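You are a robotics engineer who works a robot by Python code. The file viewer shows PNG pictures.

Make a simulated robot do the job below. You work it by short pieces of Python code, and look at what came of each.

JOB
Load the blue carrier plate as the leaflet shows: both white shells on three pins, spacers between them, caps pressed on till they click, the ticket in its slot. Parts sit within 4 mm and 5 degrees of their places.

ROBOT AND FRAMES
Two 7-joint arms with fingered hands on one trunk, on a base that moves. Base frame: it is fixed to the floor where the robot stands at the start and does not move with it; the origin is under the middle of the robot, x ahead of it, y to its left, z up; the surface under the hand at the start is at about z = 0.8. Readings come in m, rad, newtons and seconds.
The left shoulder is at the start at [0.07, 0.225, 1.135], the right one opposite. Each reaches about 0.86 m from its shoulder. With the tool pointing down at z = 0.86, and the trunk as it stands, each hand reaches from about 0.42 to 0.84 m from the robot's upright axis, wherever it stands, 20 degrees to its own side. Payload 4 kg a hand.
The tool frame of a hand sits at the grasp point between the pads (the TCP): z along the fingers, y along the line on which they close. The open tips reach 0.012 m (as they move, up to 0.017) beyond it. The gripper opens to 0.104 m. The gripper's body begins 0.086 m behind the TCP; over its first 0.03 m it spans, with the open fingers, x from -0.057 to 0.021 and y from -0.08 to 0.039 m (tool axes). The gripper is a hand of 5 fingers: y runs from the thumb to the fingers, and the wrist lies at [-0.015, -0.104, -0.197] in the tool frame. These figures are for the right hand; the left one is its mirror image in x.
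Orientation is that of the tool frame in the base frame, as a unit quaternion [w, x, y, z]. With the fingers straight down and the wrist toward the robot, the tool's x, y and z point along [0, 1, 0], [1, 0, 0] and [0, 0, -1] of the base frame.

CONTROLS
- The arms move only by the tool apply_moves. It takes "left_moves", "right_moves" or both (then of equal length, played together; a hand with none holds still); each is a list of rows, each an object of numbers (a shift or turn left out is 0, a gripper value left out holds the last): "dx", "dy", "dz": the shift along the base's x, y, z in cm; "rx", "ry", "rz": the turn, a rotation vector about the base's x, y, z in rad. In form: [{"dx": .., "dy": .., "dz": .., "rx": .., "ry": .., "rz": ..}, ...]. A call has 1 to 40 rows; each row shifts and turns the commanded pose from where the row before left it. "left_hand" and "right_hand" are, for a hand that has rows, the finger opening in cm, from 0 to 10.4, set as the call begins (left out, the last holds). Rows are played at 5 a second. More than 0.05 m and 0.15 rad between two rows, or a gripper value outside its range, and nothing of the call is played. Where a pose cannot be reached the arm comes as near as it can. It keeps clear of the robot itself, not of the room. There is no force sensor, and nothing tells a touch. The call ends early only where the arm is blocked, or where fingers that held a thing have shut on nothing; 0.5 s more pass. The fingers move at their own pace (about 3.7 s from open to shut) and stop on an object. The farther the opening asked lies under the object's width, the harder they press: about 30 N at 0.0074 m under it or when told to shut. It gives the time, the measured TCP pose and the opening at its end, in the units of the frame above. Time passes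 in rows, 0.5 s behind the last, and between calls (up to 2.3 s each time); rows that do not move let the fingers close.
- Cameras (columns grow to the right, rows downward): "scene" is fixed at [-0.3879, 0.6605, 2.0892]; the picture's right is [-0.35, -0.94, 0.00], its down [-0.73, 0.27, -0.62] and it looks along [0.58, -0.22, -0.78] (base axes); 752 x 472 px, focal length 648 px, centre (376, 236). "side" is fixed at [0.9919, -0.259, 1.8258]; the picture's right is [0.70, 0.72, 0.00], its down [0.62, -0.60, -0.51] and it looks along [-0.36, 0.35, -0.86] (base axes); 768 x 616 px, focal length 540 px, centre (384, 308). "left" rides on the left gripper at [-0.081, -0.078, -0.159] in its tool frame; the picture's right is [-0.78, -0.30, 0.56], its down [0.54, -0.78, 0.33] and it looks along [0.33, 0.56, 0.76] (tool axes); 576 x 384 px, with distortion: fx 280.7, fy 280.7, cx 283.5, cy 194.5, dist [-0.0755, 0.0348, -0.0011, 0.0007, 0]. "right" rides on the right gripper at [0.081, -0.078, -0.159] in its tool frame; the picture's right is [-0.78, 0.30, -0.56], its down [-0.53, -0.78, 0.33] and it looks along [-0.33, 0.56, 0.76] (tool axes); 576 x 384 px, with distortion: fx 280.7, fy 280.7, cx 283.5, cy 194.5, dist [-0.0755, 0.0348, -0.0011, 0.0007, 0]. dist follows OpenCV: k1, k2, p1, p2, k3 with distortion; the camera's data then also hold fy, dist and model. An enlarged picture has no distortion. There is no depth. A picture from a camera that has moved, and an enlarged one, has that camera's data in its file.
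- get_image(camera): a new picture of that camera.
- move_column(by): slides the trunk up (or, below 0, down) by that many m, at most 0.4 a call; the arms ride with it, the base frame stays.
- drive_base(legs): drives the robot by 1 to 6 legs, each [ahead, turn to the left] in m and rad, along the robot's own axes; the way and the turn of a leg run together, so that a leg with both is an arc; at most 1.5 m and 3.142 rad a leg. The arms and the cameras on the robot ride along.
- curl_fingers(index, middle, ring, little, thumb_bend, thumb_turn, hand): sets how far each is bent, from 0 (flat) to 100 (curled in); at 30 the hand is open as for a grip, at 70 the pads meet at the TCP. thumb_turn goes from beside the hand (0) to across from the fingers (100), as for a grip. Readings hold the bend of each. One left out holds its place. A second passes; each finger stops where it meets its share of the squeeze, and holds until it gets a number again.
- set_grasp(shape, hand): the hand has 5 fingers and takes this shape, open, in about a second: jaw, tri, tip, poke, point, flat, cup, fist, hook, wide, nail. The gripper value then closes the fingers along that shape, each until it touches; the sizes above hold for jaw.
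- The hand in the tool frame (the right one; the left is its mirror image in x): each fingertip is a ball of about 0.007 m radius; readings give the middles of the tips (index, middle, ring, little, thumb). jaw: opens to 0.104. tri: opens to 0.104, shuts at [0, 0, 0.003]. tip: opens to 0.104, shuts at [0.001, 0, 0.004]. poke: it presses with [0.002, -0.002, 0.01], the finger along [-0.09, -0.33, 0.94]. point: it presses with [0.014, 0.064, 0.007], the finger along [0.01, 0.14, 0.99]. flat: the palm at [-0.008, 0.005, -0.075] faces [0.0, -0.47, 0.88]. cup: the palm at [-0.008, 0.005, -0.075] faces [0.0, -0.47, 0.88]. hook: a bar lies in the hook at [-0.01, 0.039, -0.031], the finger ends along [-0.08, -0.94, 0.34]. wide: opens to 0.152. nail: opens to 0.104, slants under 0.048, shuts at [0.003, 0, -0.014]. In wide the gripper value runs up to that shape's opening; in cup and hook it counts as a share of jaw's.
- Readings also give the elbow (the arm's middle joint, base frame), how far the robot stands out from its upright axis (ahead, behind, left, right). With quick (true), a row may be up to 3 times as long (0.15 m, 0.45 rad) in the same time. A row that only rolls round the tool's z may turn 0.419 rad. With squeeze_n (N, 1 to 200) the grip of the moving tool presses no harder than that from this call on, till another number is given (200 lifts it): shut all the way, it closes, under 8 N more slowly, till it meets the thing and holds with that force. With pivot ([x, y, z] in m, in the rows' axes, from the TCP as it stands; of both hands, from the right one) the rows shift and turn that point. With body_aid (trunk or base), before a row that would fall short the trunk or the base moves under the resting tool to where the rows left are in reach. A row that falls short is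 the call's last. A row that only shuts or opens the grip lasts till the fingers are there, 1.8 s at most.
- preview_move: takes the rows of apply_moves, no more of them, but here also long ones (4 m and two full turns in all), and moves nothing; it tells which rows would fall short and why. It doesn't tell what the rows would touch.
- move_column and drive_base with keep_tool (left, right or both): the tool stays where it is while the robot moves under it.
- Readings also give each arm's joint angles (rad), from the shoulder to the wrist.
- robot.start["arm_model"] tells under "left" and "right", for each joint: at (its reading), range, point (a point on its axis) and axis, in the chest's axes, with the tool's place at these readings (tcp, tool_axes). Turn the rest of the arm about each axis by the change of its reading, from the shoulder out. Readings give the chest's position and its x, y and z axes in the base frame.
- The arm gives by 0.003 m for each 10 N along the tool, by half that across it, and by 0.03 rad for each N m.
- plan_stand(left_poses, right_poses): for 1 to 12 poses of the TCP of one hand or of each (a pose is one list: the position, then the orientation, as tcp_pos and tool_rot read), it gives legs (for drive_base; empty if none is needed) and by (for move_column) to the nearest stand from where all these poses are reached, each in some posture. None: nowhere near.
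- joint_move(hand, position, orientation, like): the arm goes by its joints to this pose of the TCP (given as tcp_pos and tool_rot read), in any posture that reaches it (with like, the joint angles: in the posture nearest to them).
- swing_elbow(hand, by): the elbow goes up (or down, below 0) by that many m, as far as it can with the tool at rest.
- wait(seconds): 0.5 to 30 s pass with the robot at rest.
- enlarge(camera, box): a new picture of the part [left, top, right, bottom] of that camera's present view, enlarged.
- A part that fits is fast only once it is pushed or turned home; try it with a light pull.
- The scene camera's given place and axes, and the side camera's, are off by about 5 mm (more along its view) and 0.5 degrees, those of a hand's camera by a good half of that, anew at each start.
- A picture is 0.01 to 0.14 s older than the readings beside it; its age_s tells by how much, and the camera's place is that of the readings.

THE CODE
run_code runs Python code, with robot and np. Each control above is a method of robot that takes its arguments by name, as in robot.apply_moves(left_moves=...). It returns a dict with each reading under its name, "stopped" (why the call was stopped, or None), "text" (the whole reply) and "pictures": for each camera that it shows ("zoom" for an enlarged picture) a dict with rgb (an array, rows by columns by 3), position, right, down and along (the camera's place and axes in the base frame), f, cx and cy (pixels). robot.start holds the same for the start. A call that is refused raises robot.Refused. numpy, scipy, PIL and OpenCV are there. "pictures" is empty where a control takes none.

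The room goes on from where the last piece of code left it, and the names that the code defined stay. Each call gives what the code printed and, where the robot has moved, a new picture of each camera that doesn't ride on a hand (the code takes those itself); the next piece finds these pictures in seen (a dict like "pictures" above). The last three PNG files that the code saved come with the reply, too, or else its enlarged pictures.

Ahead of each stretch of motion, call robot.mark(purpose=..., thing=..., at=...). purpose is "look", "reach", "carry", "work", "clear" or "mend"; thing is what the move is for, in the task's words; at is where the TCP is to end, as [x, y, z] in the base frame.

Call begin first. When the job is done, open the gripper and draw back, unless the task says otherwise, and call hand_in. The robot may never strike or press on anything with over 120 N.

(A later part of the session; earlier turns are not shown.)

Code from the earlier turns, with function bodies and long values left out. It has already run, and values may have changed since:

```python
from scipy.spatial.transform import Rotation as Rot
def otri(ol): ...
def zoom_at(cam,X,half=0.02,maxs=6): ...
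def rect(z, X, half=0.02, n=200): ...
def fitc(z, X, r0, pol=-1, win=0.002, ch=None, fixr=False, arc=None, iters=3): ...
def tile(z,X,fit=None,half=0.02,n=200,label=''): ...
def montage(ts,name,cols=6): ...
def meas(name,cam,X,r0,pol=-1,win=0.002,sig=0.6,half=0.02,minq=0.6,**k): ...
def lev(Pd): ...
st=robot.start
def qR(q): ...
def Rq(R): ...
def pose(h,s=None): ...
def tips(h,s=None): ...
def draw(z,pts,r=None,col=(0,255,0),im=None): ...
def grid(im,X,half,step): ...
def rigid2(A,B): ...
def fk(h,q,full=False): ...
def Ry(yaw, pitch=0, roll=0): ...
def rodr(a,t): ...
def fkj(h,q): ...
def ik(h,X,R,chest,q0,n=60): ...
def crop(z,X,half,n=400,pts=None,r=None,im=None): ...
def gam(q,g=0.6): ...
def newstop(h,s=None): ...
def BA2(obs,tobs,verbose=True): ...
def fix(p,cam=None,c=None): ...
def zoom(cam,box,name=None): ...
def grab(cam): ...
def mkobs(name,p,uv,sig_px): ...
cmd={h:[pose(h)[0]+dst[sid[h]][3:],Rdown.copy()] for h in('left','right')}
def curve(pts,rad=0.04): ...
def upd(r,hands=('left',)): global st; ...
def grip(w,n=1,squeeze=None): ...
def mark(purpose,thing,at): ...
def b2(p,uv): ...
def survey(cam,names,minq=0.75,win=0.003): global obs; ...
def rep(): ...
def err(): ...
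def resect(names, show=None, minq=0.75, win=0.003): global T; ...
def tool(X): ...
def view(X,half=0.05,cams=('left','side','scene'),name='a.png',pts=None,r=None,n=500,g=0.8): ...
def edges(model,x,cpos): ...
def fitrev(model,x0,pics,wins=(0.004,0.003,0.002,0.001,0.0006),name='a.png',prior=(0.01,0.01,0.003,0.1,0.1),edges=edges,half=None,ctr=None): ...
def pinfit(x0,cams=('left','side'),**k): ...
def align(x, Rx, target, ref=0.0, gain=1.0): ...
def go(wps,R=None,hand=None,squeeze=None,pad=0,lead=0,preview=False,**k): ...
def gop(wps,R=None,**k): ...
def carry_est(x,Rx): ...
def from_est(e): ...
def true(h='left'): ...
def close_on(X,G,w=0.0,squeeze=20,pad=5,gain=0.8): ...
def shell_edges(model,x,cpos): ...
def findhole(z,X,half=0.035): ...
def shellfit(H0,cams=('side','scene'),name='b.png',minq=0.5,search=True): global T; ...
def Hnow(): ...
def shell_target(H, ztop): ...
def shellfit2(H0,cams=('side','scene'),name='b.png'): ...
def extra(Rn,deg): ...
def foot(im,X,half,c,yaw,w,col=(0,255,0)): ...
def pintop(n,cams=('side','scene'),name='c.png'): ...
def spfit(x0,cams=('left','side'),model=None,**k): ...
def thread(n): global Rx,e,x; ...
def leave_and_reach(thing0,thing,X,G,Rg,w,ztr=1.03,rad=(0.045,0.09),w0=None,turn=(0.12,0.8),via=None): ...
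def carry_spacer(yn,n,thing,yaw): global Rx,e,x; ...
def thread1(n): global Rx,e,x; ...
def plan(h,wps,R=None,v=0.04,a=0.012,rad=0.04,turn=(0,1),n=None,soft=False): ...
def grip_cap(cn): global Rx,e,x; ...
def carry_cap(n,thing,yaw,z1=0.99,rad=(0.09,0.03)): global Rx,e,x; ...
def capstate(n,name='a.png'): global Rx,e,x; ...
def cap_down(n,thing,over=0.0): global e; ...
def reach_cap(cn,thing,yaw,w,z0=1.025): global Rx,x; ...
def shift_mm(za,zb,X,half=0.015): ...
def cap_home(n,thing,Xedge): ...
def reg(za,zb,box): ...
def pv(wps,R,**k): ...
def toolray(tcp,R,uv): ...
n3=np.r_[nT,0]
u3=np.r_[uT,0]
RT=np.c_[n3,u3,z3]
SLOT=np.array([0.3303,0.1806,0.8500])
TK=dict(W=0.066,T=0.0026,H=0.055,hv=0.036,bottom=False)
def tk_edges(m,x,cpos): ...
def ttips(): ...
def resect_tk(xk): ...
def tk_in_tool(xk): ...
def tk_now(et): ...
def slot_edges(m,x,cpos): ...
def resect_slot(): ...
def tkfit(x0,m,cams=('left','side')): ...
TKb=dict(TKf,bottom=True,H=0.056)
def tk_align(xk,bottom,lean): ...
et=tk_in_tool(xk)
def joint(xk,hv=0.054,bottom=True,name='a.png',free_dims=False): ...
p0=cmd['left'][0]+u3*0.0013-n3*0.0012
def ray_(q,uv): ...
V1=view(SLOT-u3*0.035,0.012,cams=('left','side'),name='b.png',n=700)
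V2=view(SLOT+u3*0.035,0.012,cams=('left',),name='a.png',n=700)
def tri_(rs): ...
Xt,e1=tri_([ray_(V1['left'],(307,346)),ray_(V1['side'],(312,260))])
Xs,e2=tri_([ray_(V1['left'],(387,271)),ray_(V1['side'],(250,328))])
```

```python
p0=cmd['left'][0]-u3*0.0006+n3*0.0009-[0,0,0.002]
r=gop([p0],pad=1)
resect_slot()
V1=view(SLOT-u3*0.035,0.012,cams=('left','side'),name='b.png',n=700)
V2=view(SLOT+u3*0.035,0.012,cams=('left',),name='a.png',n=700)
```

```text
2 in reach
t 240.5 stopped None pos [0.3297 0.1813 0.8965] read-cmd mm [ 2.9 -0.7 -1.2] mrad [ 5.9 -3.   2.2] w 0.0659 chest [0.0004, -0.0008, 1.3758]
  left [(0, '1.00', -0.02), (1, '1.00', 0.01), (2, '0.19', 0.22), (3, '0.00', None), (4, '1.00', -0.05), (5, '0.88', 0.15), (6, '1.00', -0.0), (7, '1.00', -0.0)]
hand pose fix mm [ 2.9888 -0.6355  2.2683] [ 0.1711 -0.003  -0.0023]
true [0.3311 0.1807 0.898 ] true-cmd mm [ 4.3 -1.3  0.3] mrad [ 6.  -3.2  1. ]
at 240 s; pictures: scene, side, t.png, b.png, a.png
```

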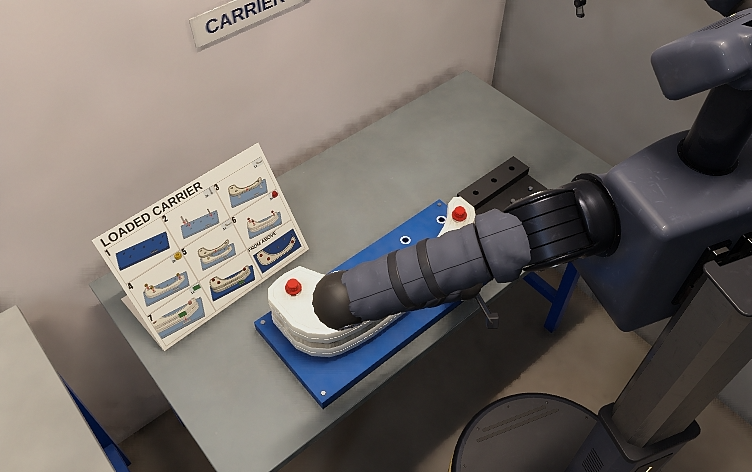

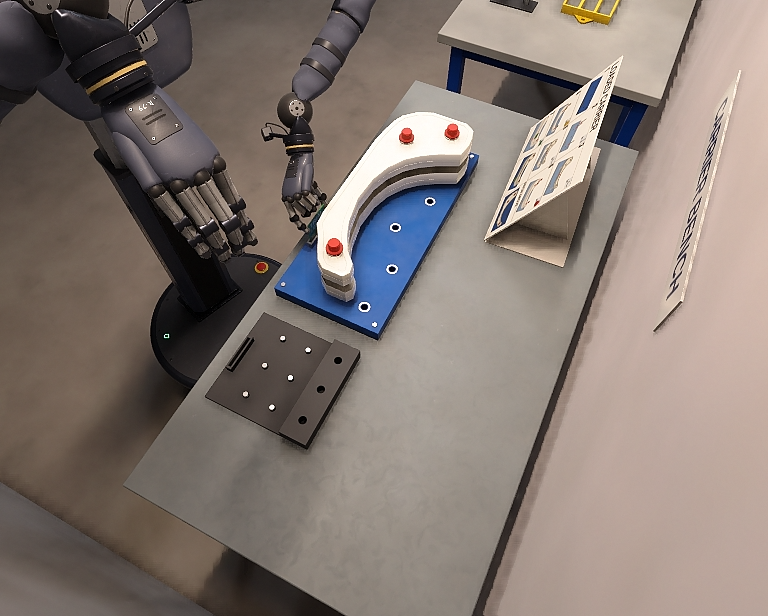

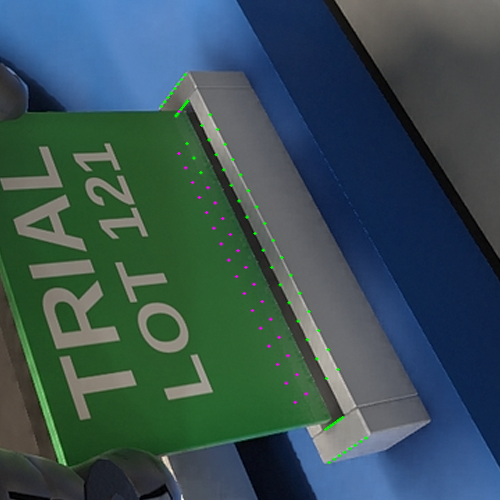

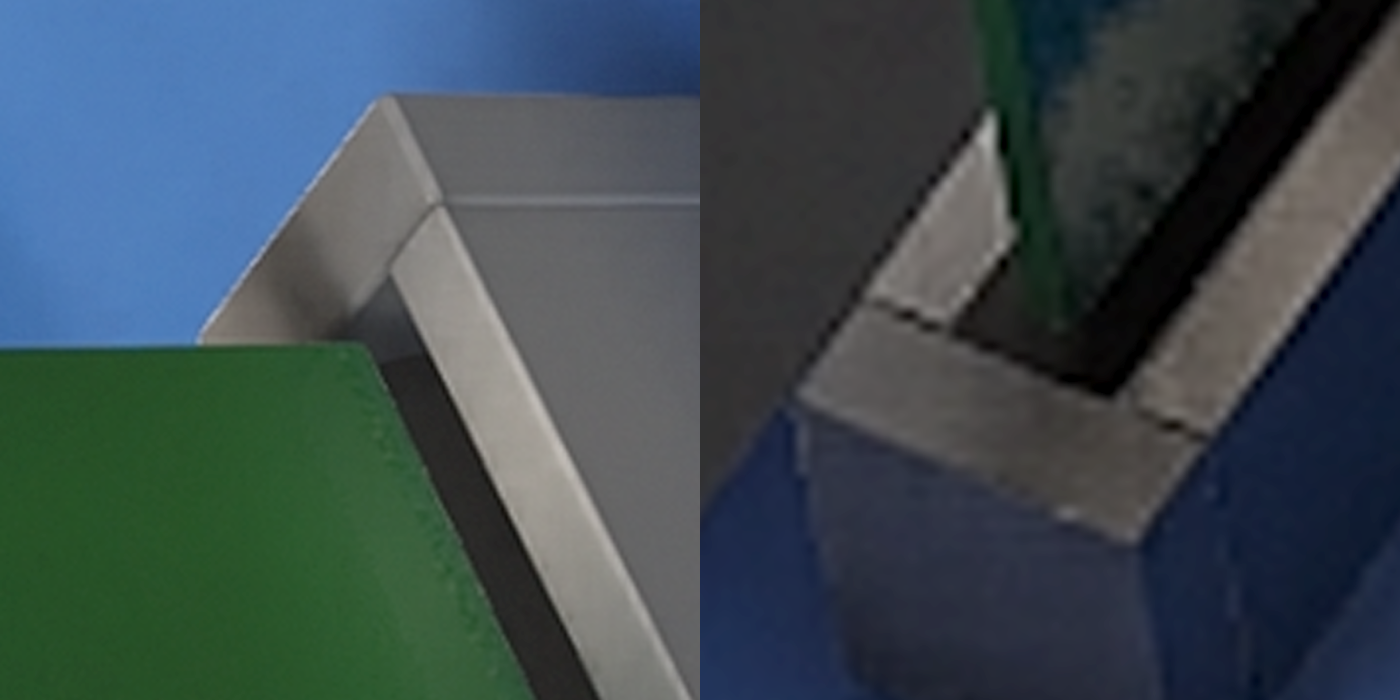

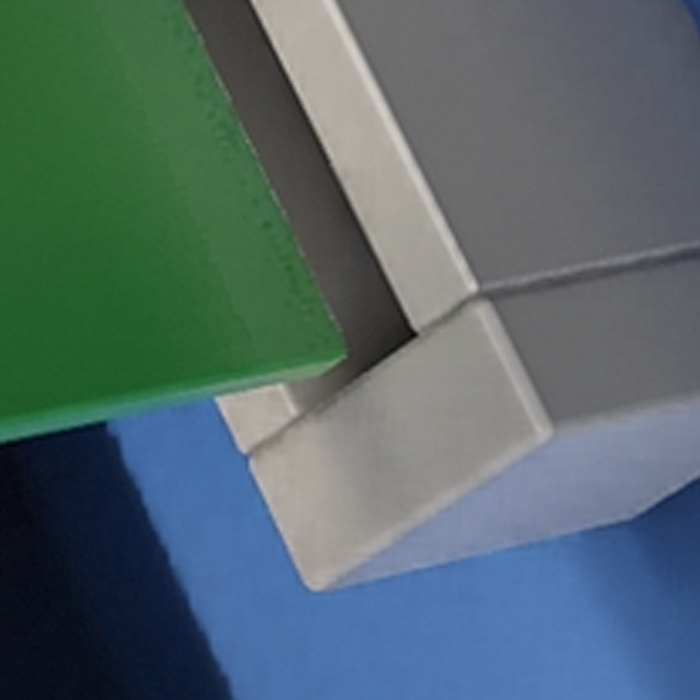

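```python
Xt,e1=tri_([ray_(V1['left'],(364,343)),ray_(V1['side'],(335,322))]); print((Xt-SLOT)@RT*1000,e1)
for nm,q,uv in(('-u',V1['left'],(364,343)),('+u',V2['left'],(347,354))):
    o,d=ray_(q,uv); print(nm,d@RT)
    for h in(-0.001,0,0.001,0.002): X=o+d*(SLOT[2]+h-o[2])/d[2]; print('   ',(X-SLOT)@RT*1000)
print(st['left_bend'],st['left_fingertips'])
xk=tkfit(tk_now(et),TKb)
V=view(SLOT+[0,0,0.03],0.06,cams=('left','side'),name='b.png',n=800)
```

```text
[ -0.9868 -34.4326   0.2774] [np.float64(0.08895908607358226), np.float64(0.08895908607366029)]
-u [ 0.6322 -0.4808 -0.6076]
    [  0.2714 -35.4999  -1.    ]
    [ -0.7689 -34.7087   0.    ]
    [ -1.8093 -33.9176   1.    ]
    [ -2.8496 -33.1264   2.    ]
+u [ 0.7097 -0.1932 -0.6775]
    [ 1.2669 34.764  -1.    ]
    [ 0.2193 35.0492  0.    ]
    [-0.8282 35.3343  1.    ]
    [-1.8757 35.6195  2.    ]
[44.0, 100.0, 100.0, 100.0, 45.0, 100.0] [[-0.0004, 0.0397, 0.0034], [0.0081, -0.002, -0.0588], [0.0252, -0.0039, -0.0654], [0.037, -0.0056, -0.0711], [0.0003, -0.0397, 0.0032]]
  left [(0, '1.00', 0.08), (1, '1.00', -0.04), (2, '0.90', 0.02), (3, '0.70', -0.03), (4, '0.10', -0.49)]
  side [(0, '1.00', 0.02), (1, '1.00', -0.08), (2, '0.65', -0.25), (3, '0.25', 0.24), (4, '0.65', 0.0)]
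top (n,u,z) mm [ 0.3721  0.1036 55.4105] rot deg [ 0.5895  1.2618 -0.0908]
bottom corners [[-0.92, -34.32, -0.93], [-0.8, 35.68, -0.21]]
at 240 s; pictures: a.png, b.png
```

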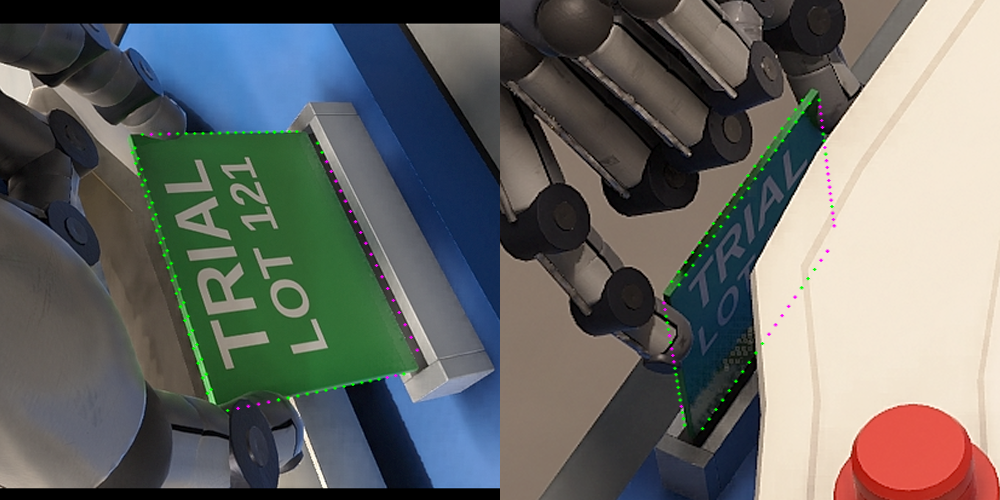

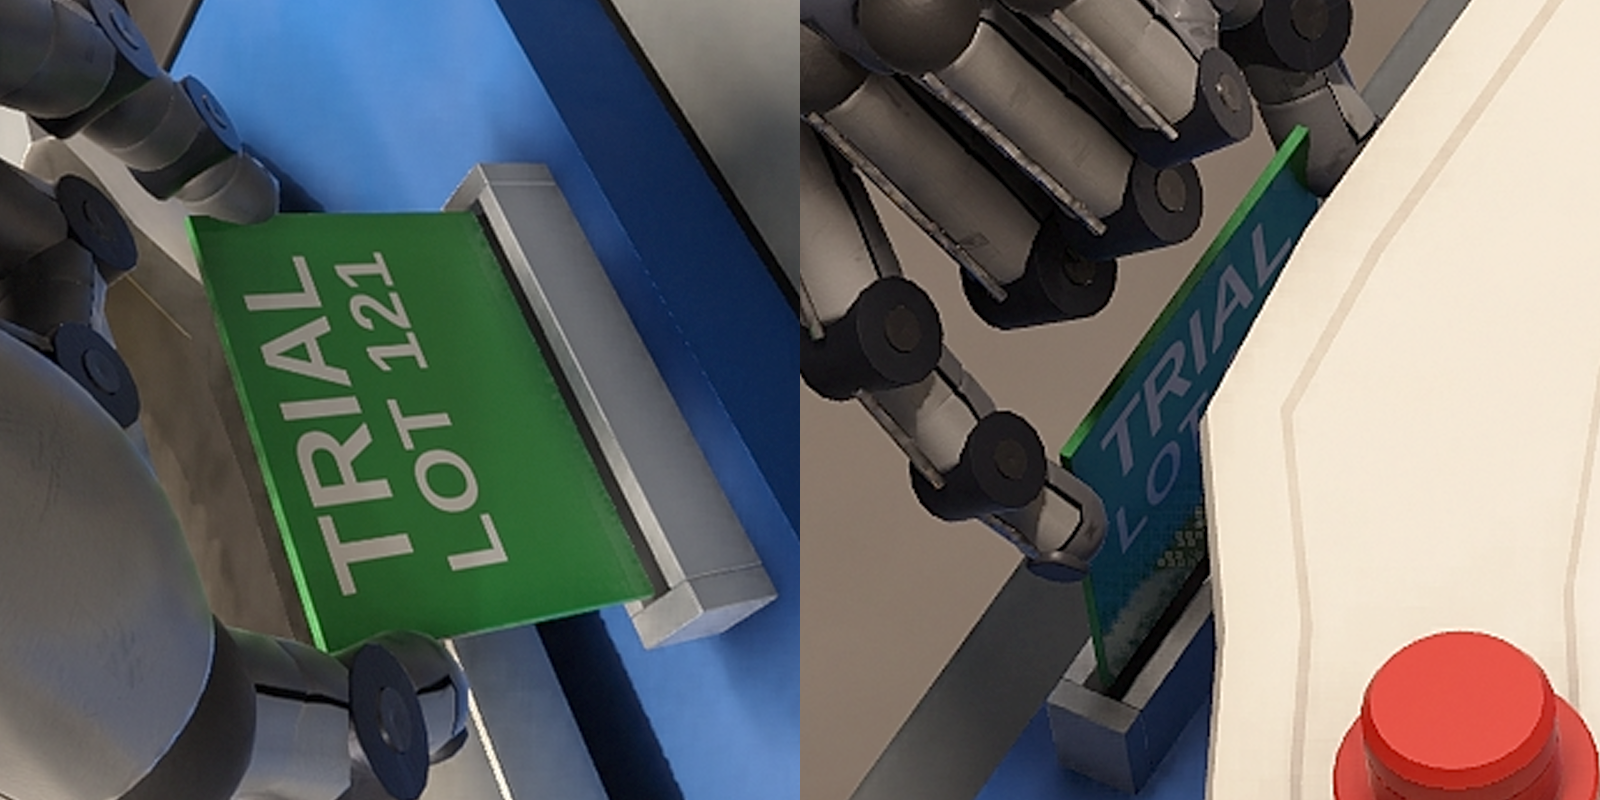

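```python
p0=cmd['left'][0]-u3*0.0002-[0,0,0.007]
r=gop([p0],n=4,pad=0)
resect_slot()
xk=tkfit(tk_now(et),dict(TK,hv=0.044))
V=view(SLOT+[0,0,0.02],0.06,cams=('left','side'),name='b.png',n=800)
```

```text
4 in reach
t 241.7 stopped None pos [0.3285 0.1802 0.8903] read-cmd mm [ 1.7 -1.6 -0.4] mrad [ 5.9 -3.   2.2] w 0.0664 chest [0.0004, -0.0008, 1.3758]
  left [(0, '1.00', -0.03), (1, '1.00', 0.02), (2, '0.06', 0.41), (3, '0.00', -0.44), (4, '1.00', -0.04), (5, '0.75', 0.19), (6, '1.00', 0.0), (7, '1.00', 0.03)]
hand pose fix mm [ 2.7192 -0.2396  1.1487] [ 0.1228 -0.0026 -0.0041]
true [0.3308 0.18   0.8913] true-cmd mm [ 4.  -1.9  0.6] mrad [ 3.9 -3.6 -0.1]
  left [(0, '1.00', 0.04), (1, '1.00', -0.05), (2, '0.80', -0.01), (3, '0.45', 0.01)]
  side [(0, '1.00', 0.02), (1, '1.00', -0.03), (2, '0.70', -0.04), (3, '0.40', 0.15)]
top (n,u,z) mm [-0.3429 -0.6308 48.6805] rot deg [ 0.2891 -0.3463  0.06  ]
bottom corners [[0.03, -35.35, -7.49], [-0.04, 34.65, -7.14]]
at 242 s; pictures: scene, side, t.png, a.png, b.png
```

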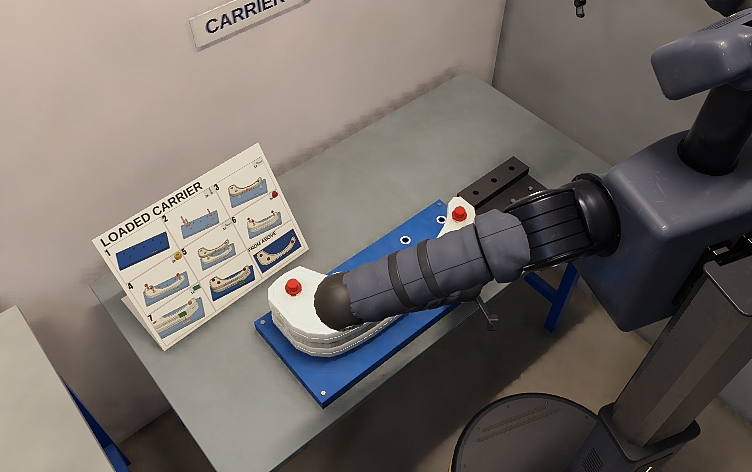

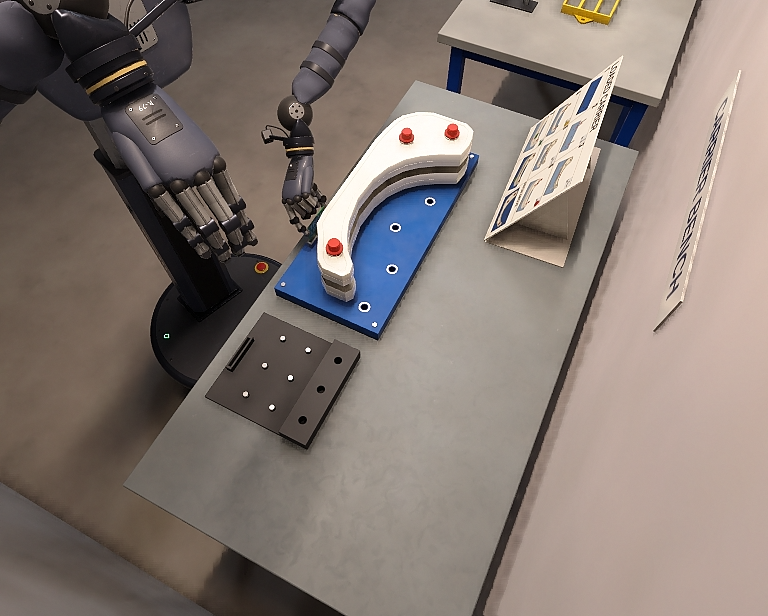

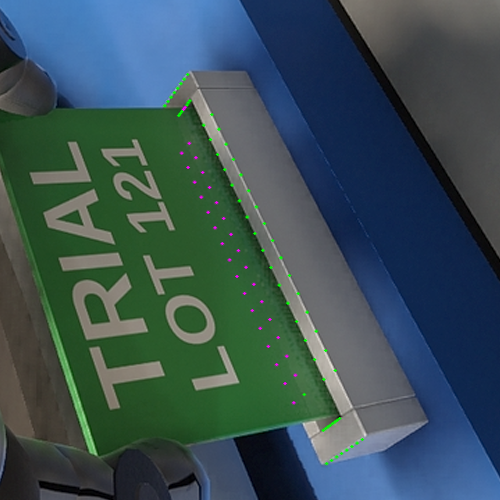

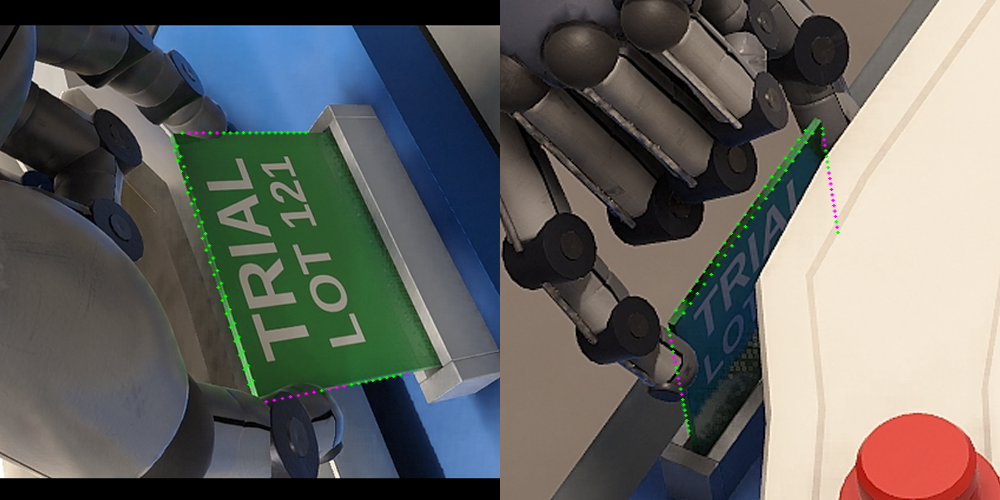

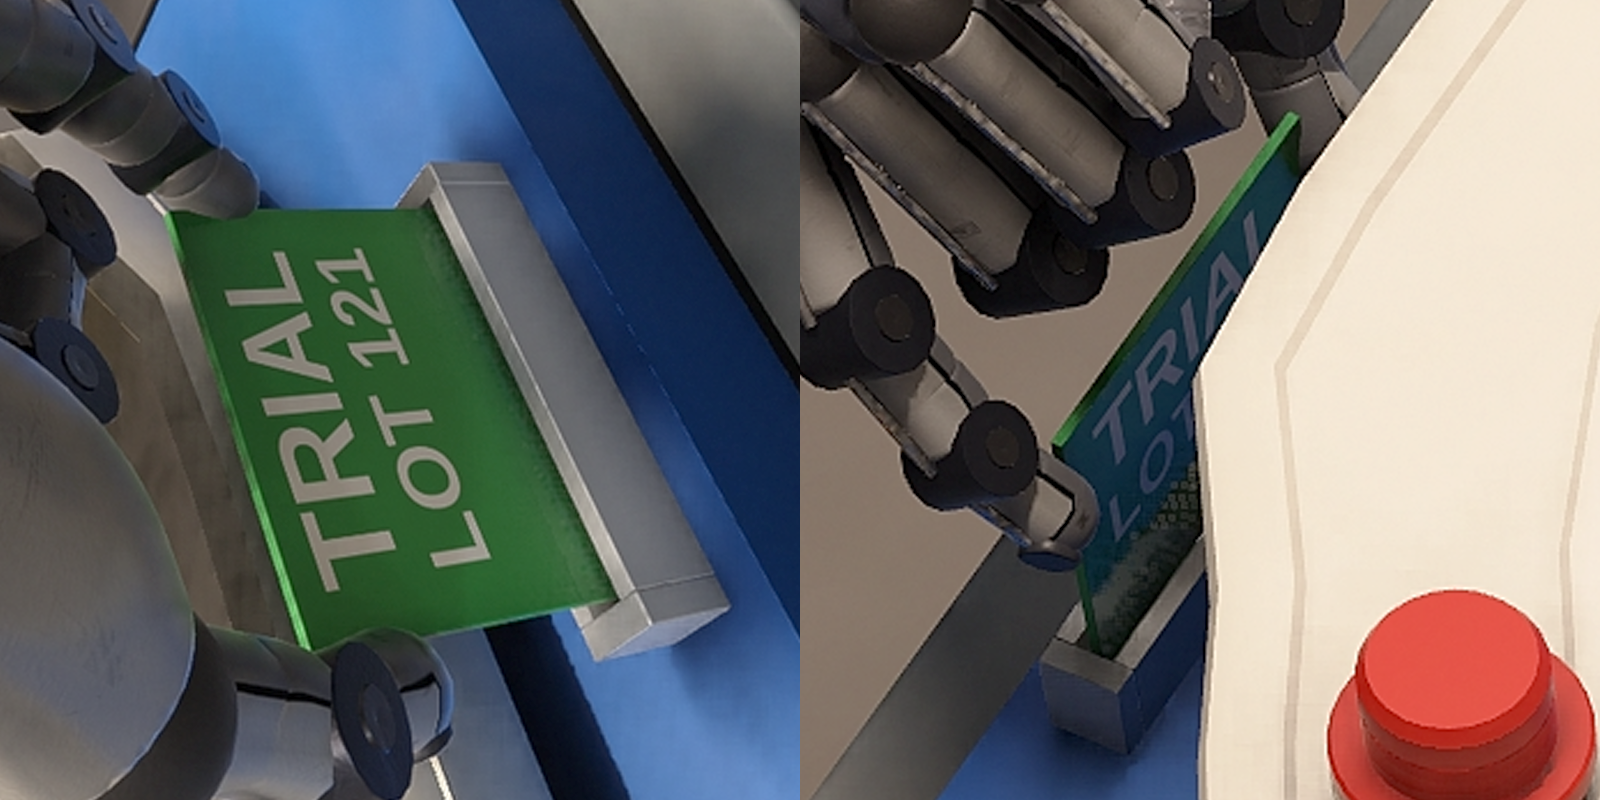

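```python
xk2=xk.copy(); xk2[3:]=np.radians([0.3,-0.1,0.0])
pn,Rn=tk_align(xk2,[0.0015,0.0,-0.0157],0.8)
print((pn-cmd['left'][0])@RT*1000)
r=gop([pn],Rn,n=5,pad=1)
resect_slot()
xk=tkfit(tk_now(et),dict(TK,hv=0.036))
V=view(SLOT+[0,0,0.02],0.06,cams=('left','side'),name='b.png',n=800)
```

```text
[ 2.5086  0.592  -8.3937]
6 in reach
t 243.1 stopped None pos [0.3312 0.1846 0.8809] read-cmd mm [ 2.2  1.4 -1.4] mrad [ 0.9 -1.9  2.9] w 0.067 chest [0.0002, -0.0009, 1.3758]
  left [(0, '1.00', -0.03), (1, '1.00', 0.02), (2, '0.31', -0.25), (3, '0.00', None), (4, '1.00', -0.05), (5, '0.75', 0.21), (6, '1.00', -0.0), (7, '1.00', 0.01)]
hand pose fix mm [ 2.2711 -1.298   2.596 ] [0.0023 0.0006 0.0001]
true [0.3333 0.1823 0.8824] true-cmd mm [ 4.3 -0.9  0.1] mrad [ 0.8 -1.9  1.2]
  left [(0, '1.00', 0.07), (1, '0.95', -0.08), (2, '0.75', -0.04), (3, '0.35', 0.15)]
  side [(0, '0.90', 0.05), (1, '0.70', -0.02), (2, '0.40', 0.14), (3, '0.20', -0.27)]
top (n,u,z) mm [ 4.1561  0.8517 39.0233] rot deg [-0.1649  6.6112  0.9907]
bottom corners [[-1.68, -34.36, -16.54], [-2.9, 35.63, -16.67]]
at 243 s; pictures: scene, side, t.png, a.png, b.png
```

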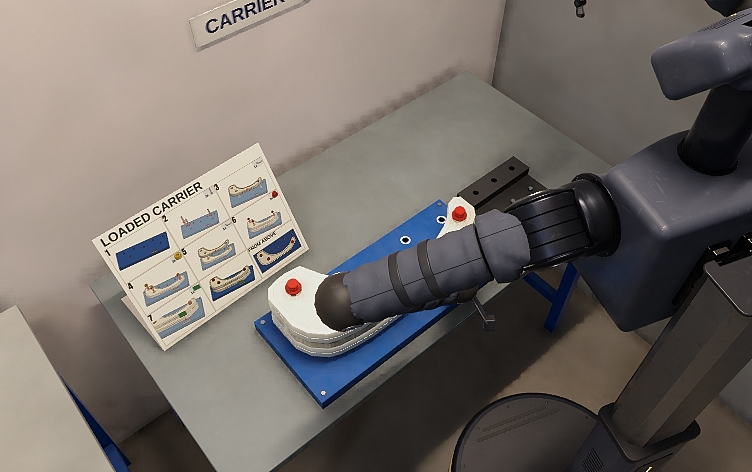

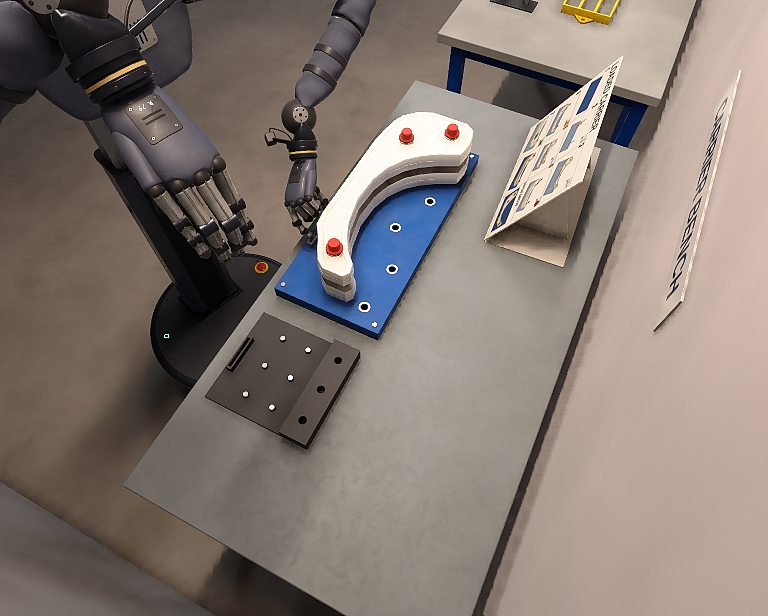

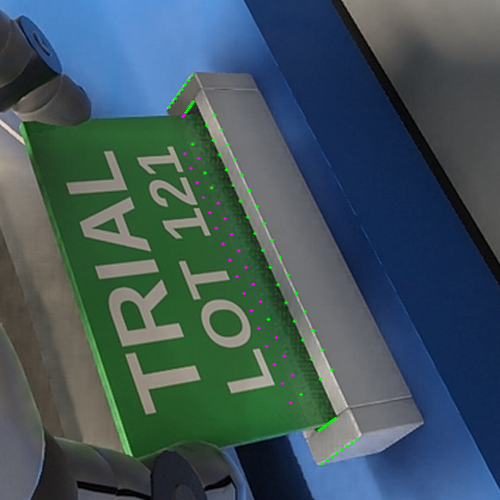

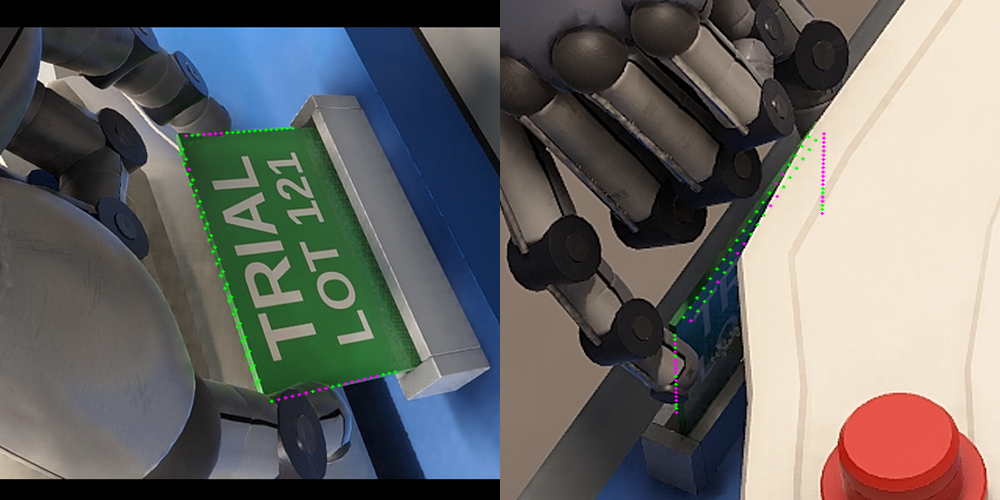

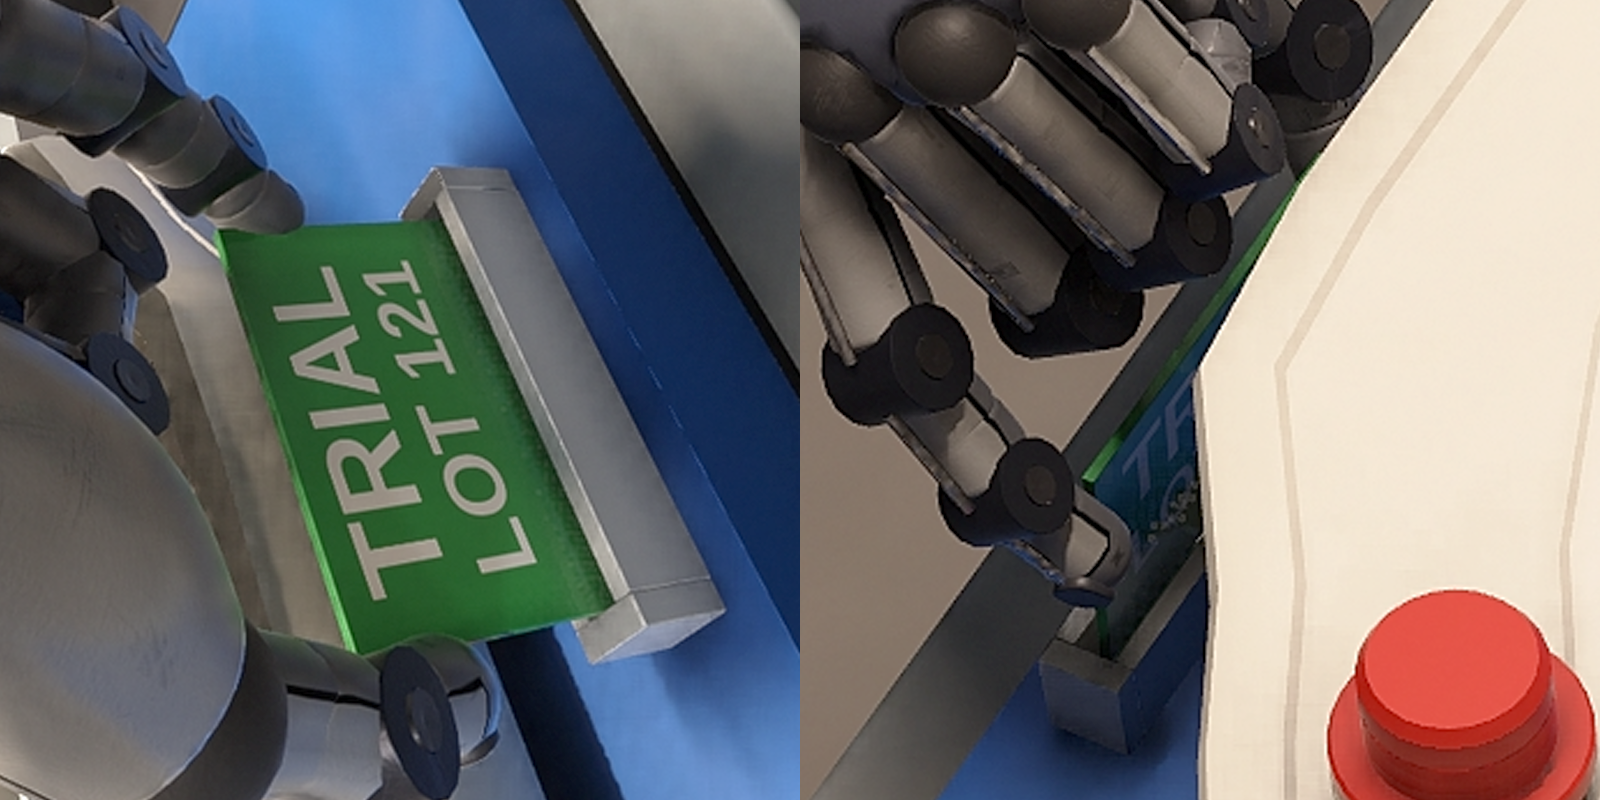

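```python
def tk_outline(x,H=0.056):
    R=RT@Rot.from_rotvec(x[3:6]).as_matrix(); P=[]
    for sn in(-1,):
        for t in np.linspace(0,1,29):
            P+= [x[:3]+R@[sn*0.001,-0.03485,-H*t],x[:3]+R@[sn*0.001,0.03485,-H*t],x[:3]+R@[sn*0.001,-0.03485+0.0697*t,0]]
    return np.array(P)
xe=tk_now(et); print((xe[:3]-SLOT)@RT*1000,np.degrees(xe[3:]))
V1=view(SLOT-u3*0.035+[0,0,0.02],0.026,cams=('left','side'),name='b.png',n=800)
V2=view(SLOT+u3*0.035+[0,0,0.02],0.026,cams=('left',),name='a.png',n=800)
_=view(SLOT+[0,0,0.02],0.05,cams=('left','side'),name='t.png',n=800,pts=tk_outline(xe))
```

```text
[ 3.5941  1.333  40.57  ] [-0.4793  1.5264  0.1645]
at 243 s; pictures: b.png, a.png, t.png
```

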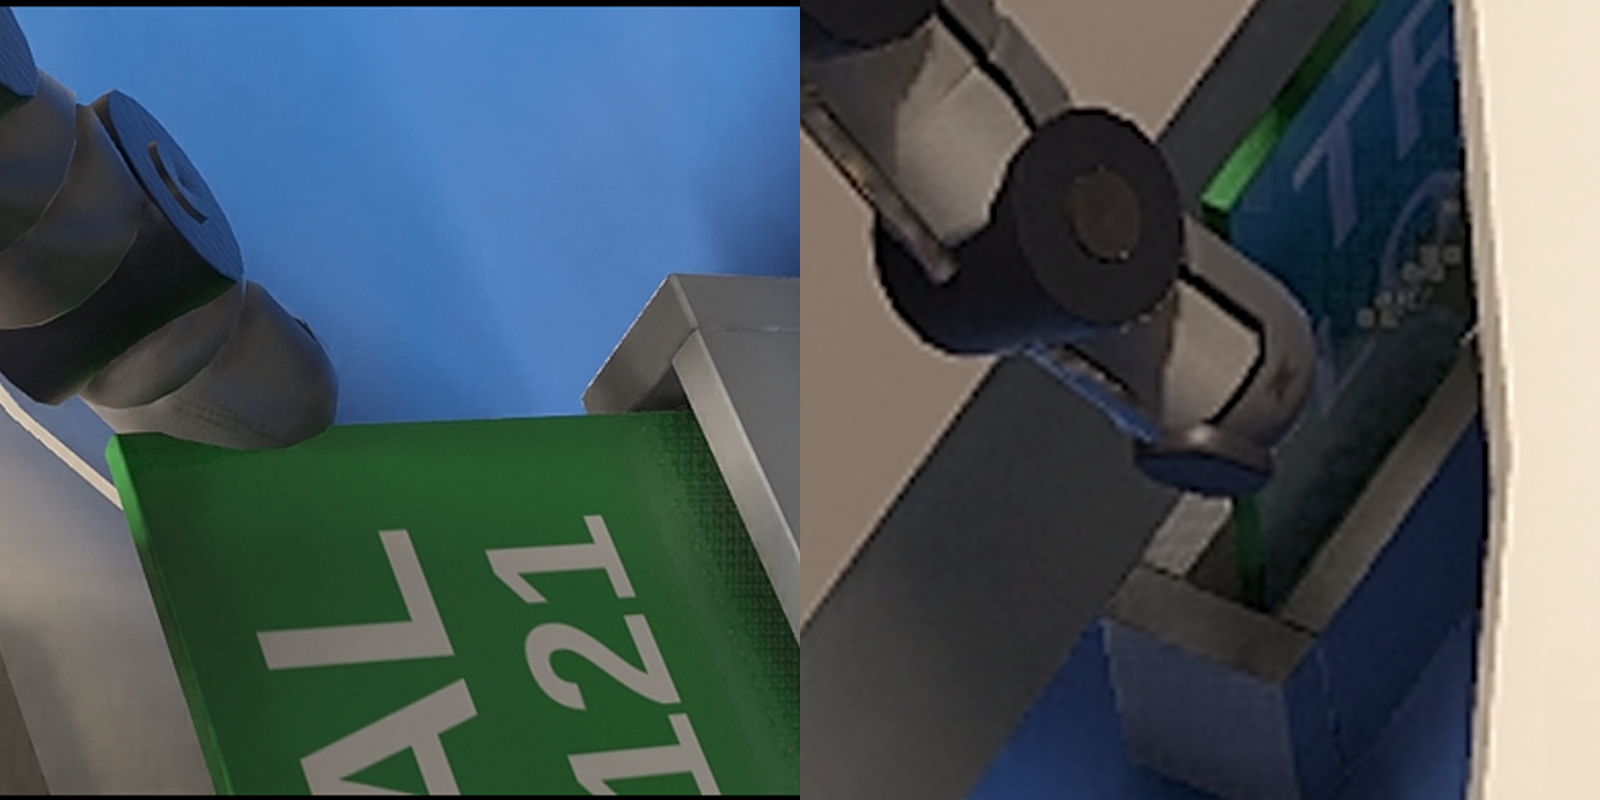

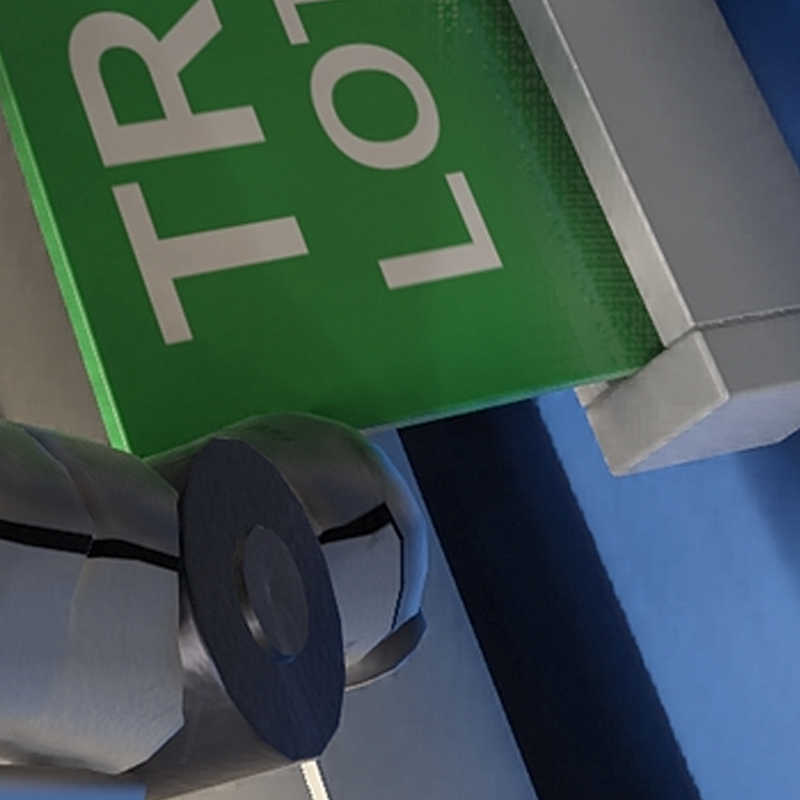

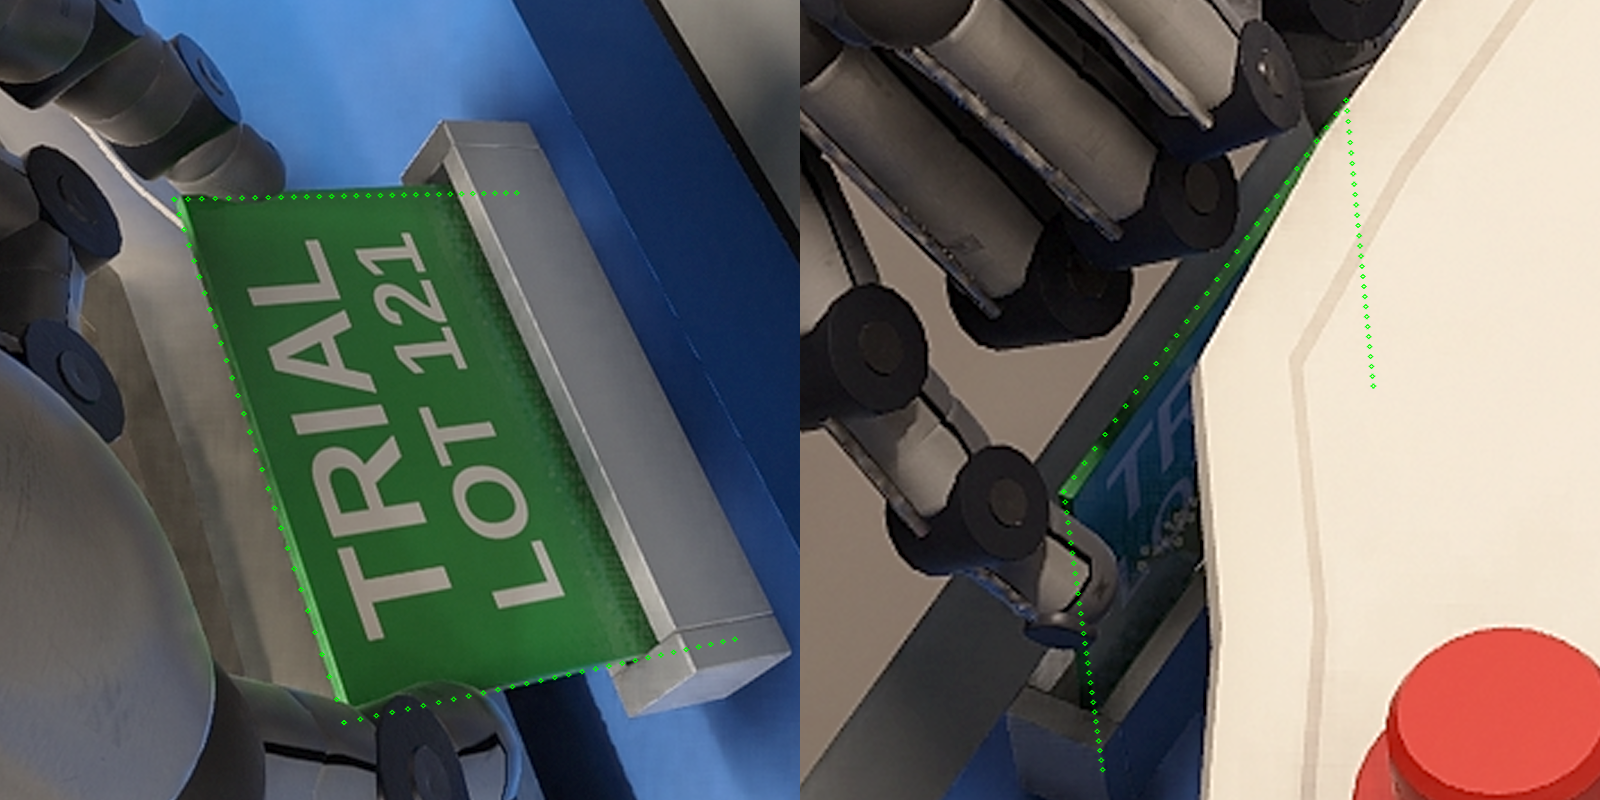

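```python
Xt,e1=tri_([ray_(V1['left'],(119,434)),ray_(V1['side'],(402,200))]); print('top corner',(Xt-SLOT)@RT*1000,e1)
def plane_(q,a,b):
    o,d1=ray_(q,a); _,d2=ray_(q,b); n=np.cross(d1,d2); n/=np.linalg.norm(n); return n,n@o
n1,c1=plane_(V1['left'],(119,434),(690,409)); n2,c2=plane_(V1['side'],(402,200),(441,570))
for h in(0.04,0,-0.0157):
    X=np.linalg.solve(np.array([n1,n2,[0,0,1]]),[c1,c2,SLOT[2]+h]); print((X-SLOT)@RT*1000)
W1=view(SLOT-u3*0.035+[0,0,0.002],0.010,cams=('left','side'),name='b.png',n=800,g=0.55)
W2=view(Xt,0.008,cams=('left','side'),name='a.png',n=800,g=0.6)
W3=view(SLOT+u3*0.035+[0,0,0.002],0.012,cams=('left',),name='t.png',n=800,g=0.7)
```

```text
top corner [  1.8586 -33.4419  39.8728] [np.float64(0.027541606470368532), np.float64(0.027541606470328973)]
[  1.9793 -33.5571  40.    ]
[  0.4347 -34.7206   0.    ]
[ -0.1716 -35.1773 -15.7   ]
at 243 s; pictures: b.png, a.png, t.png
```

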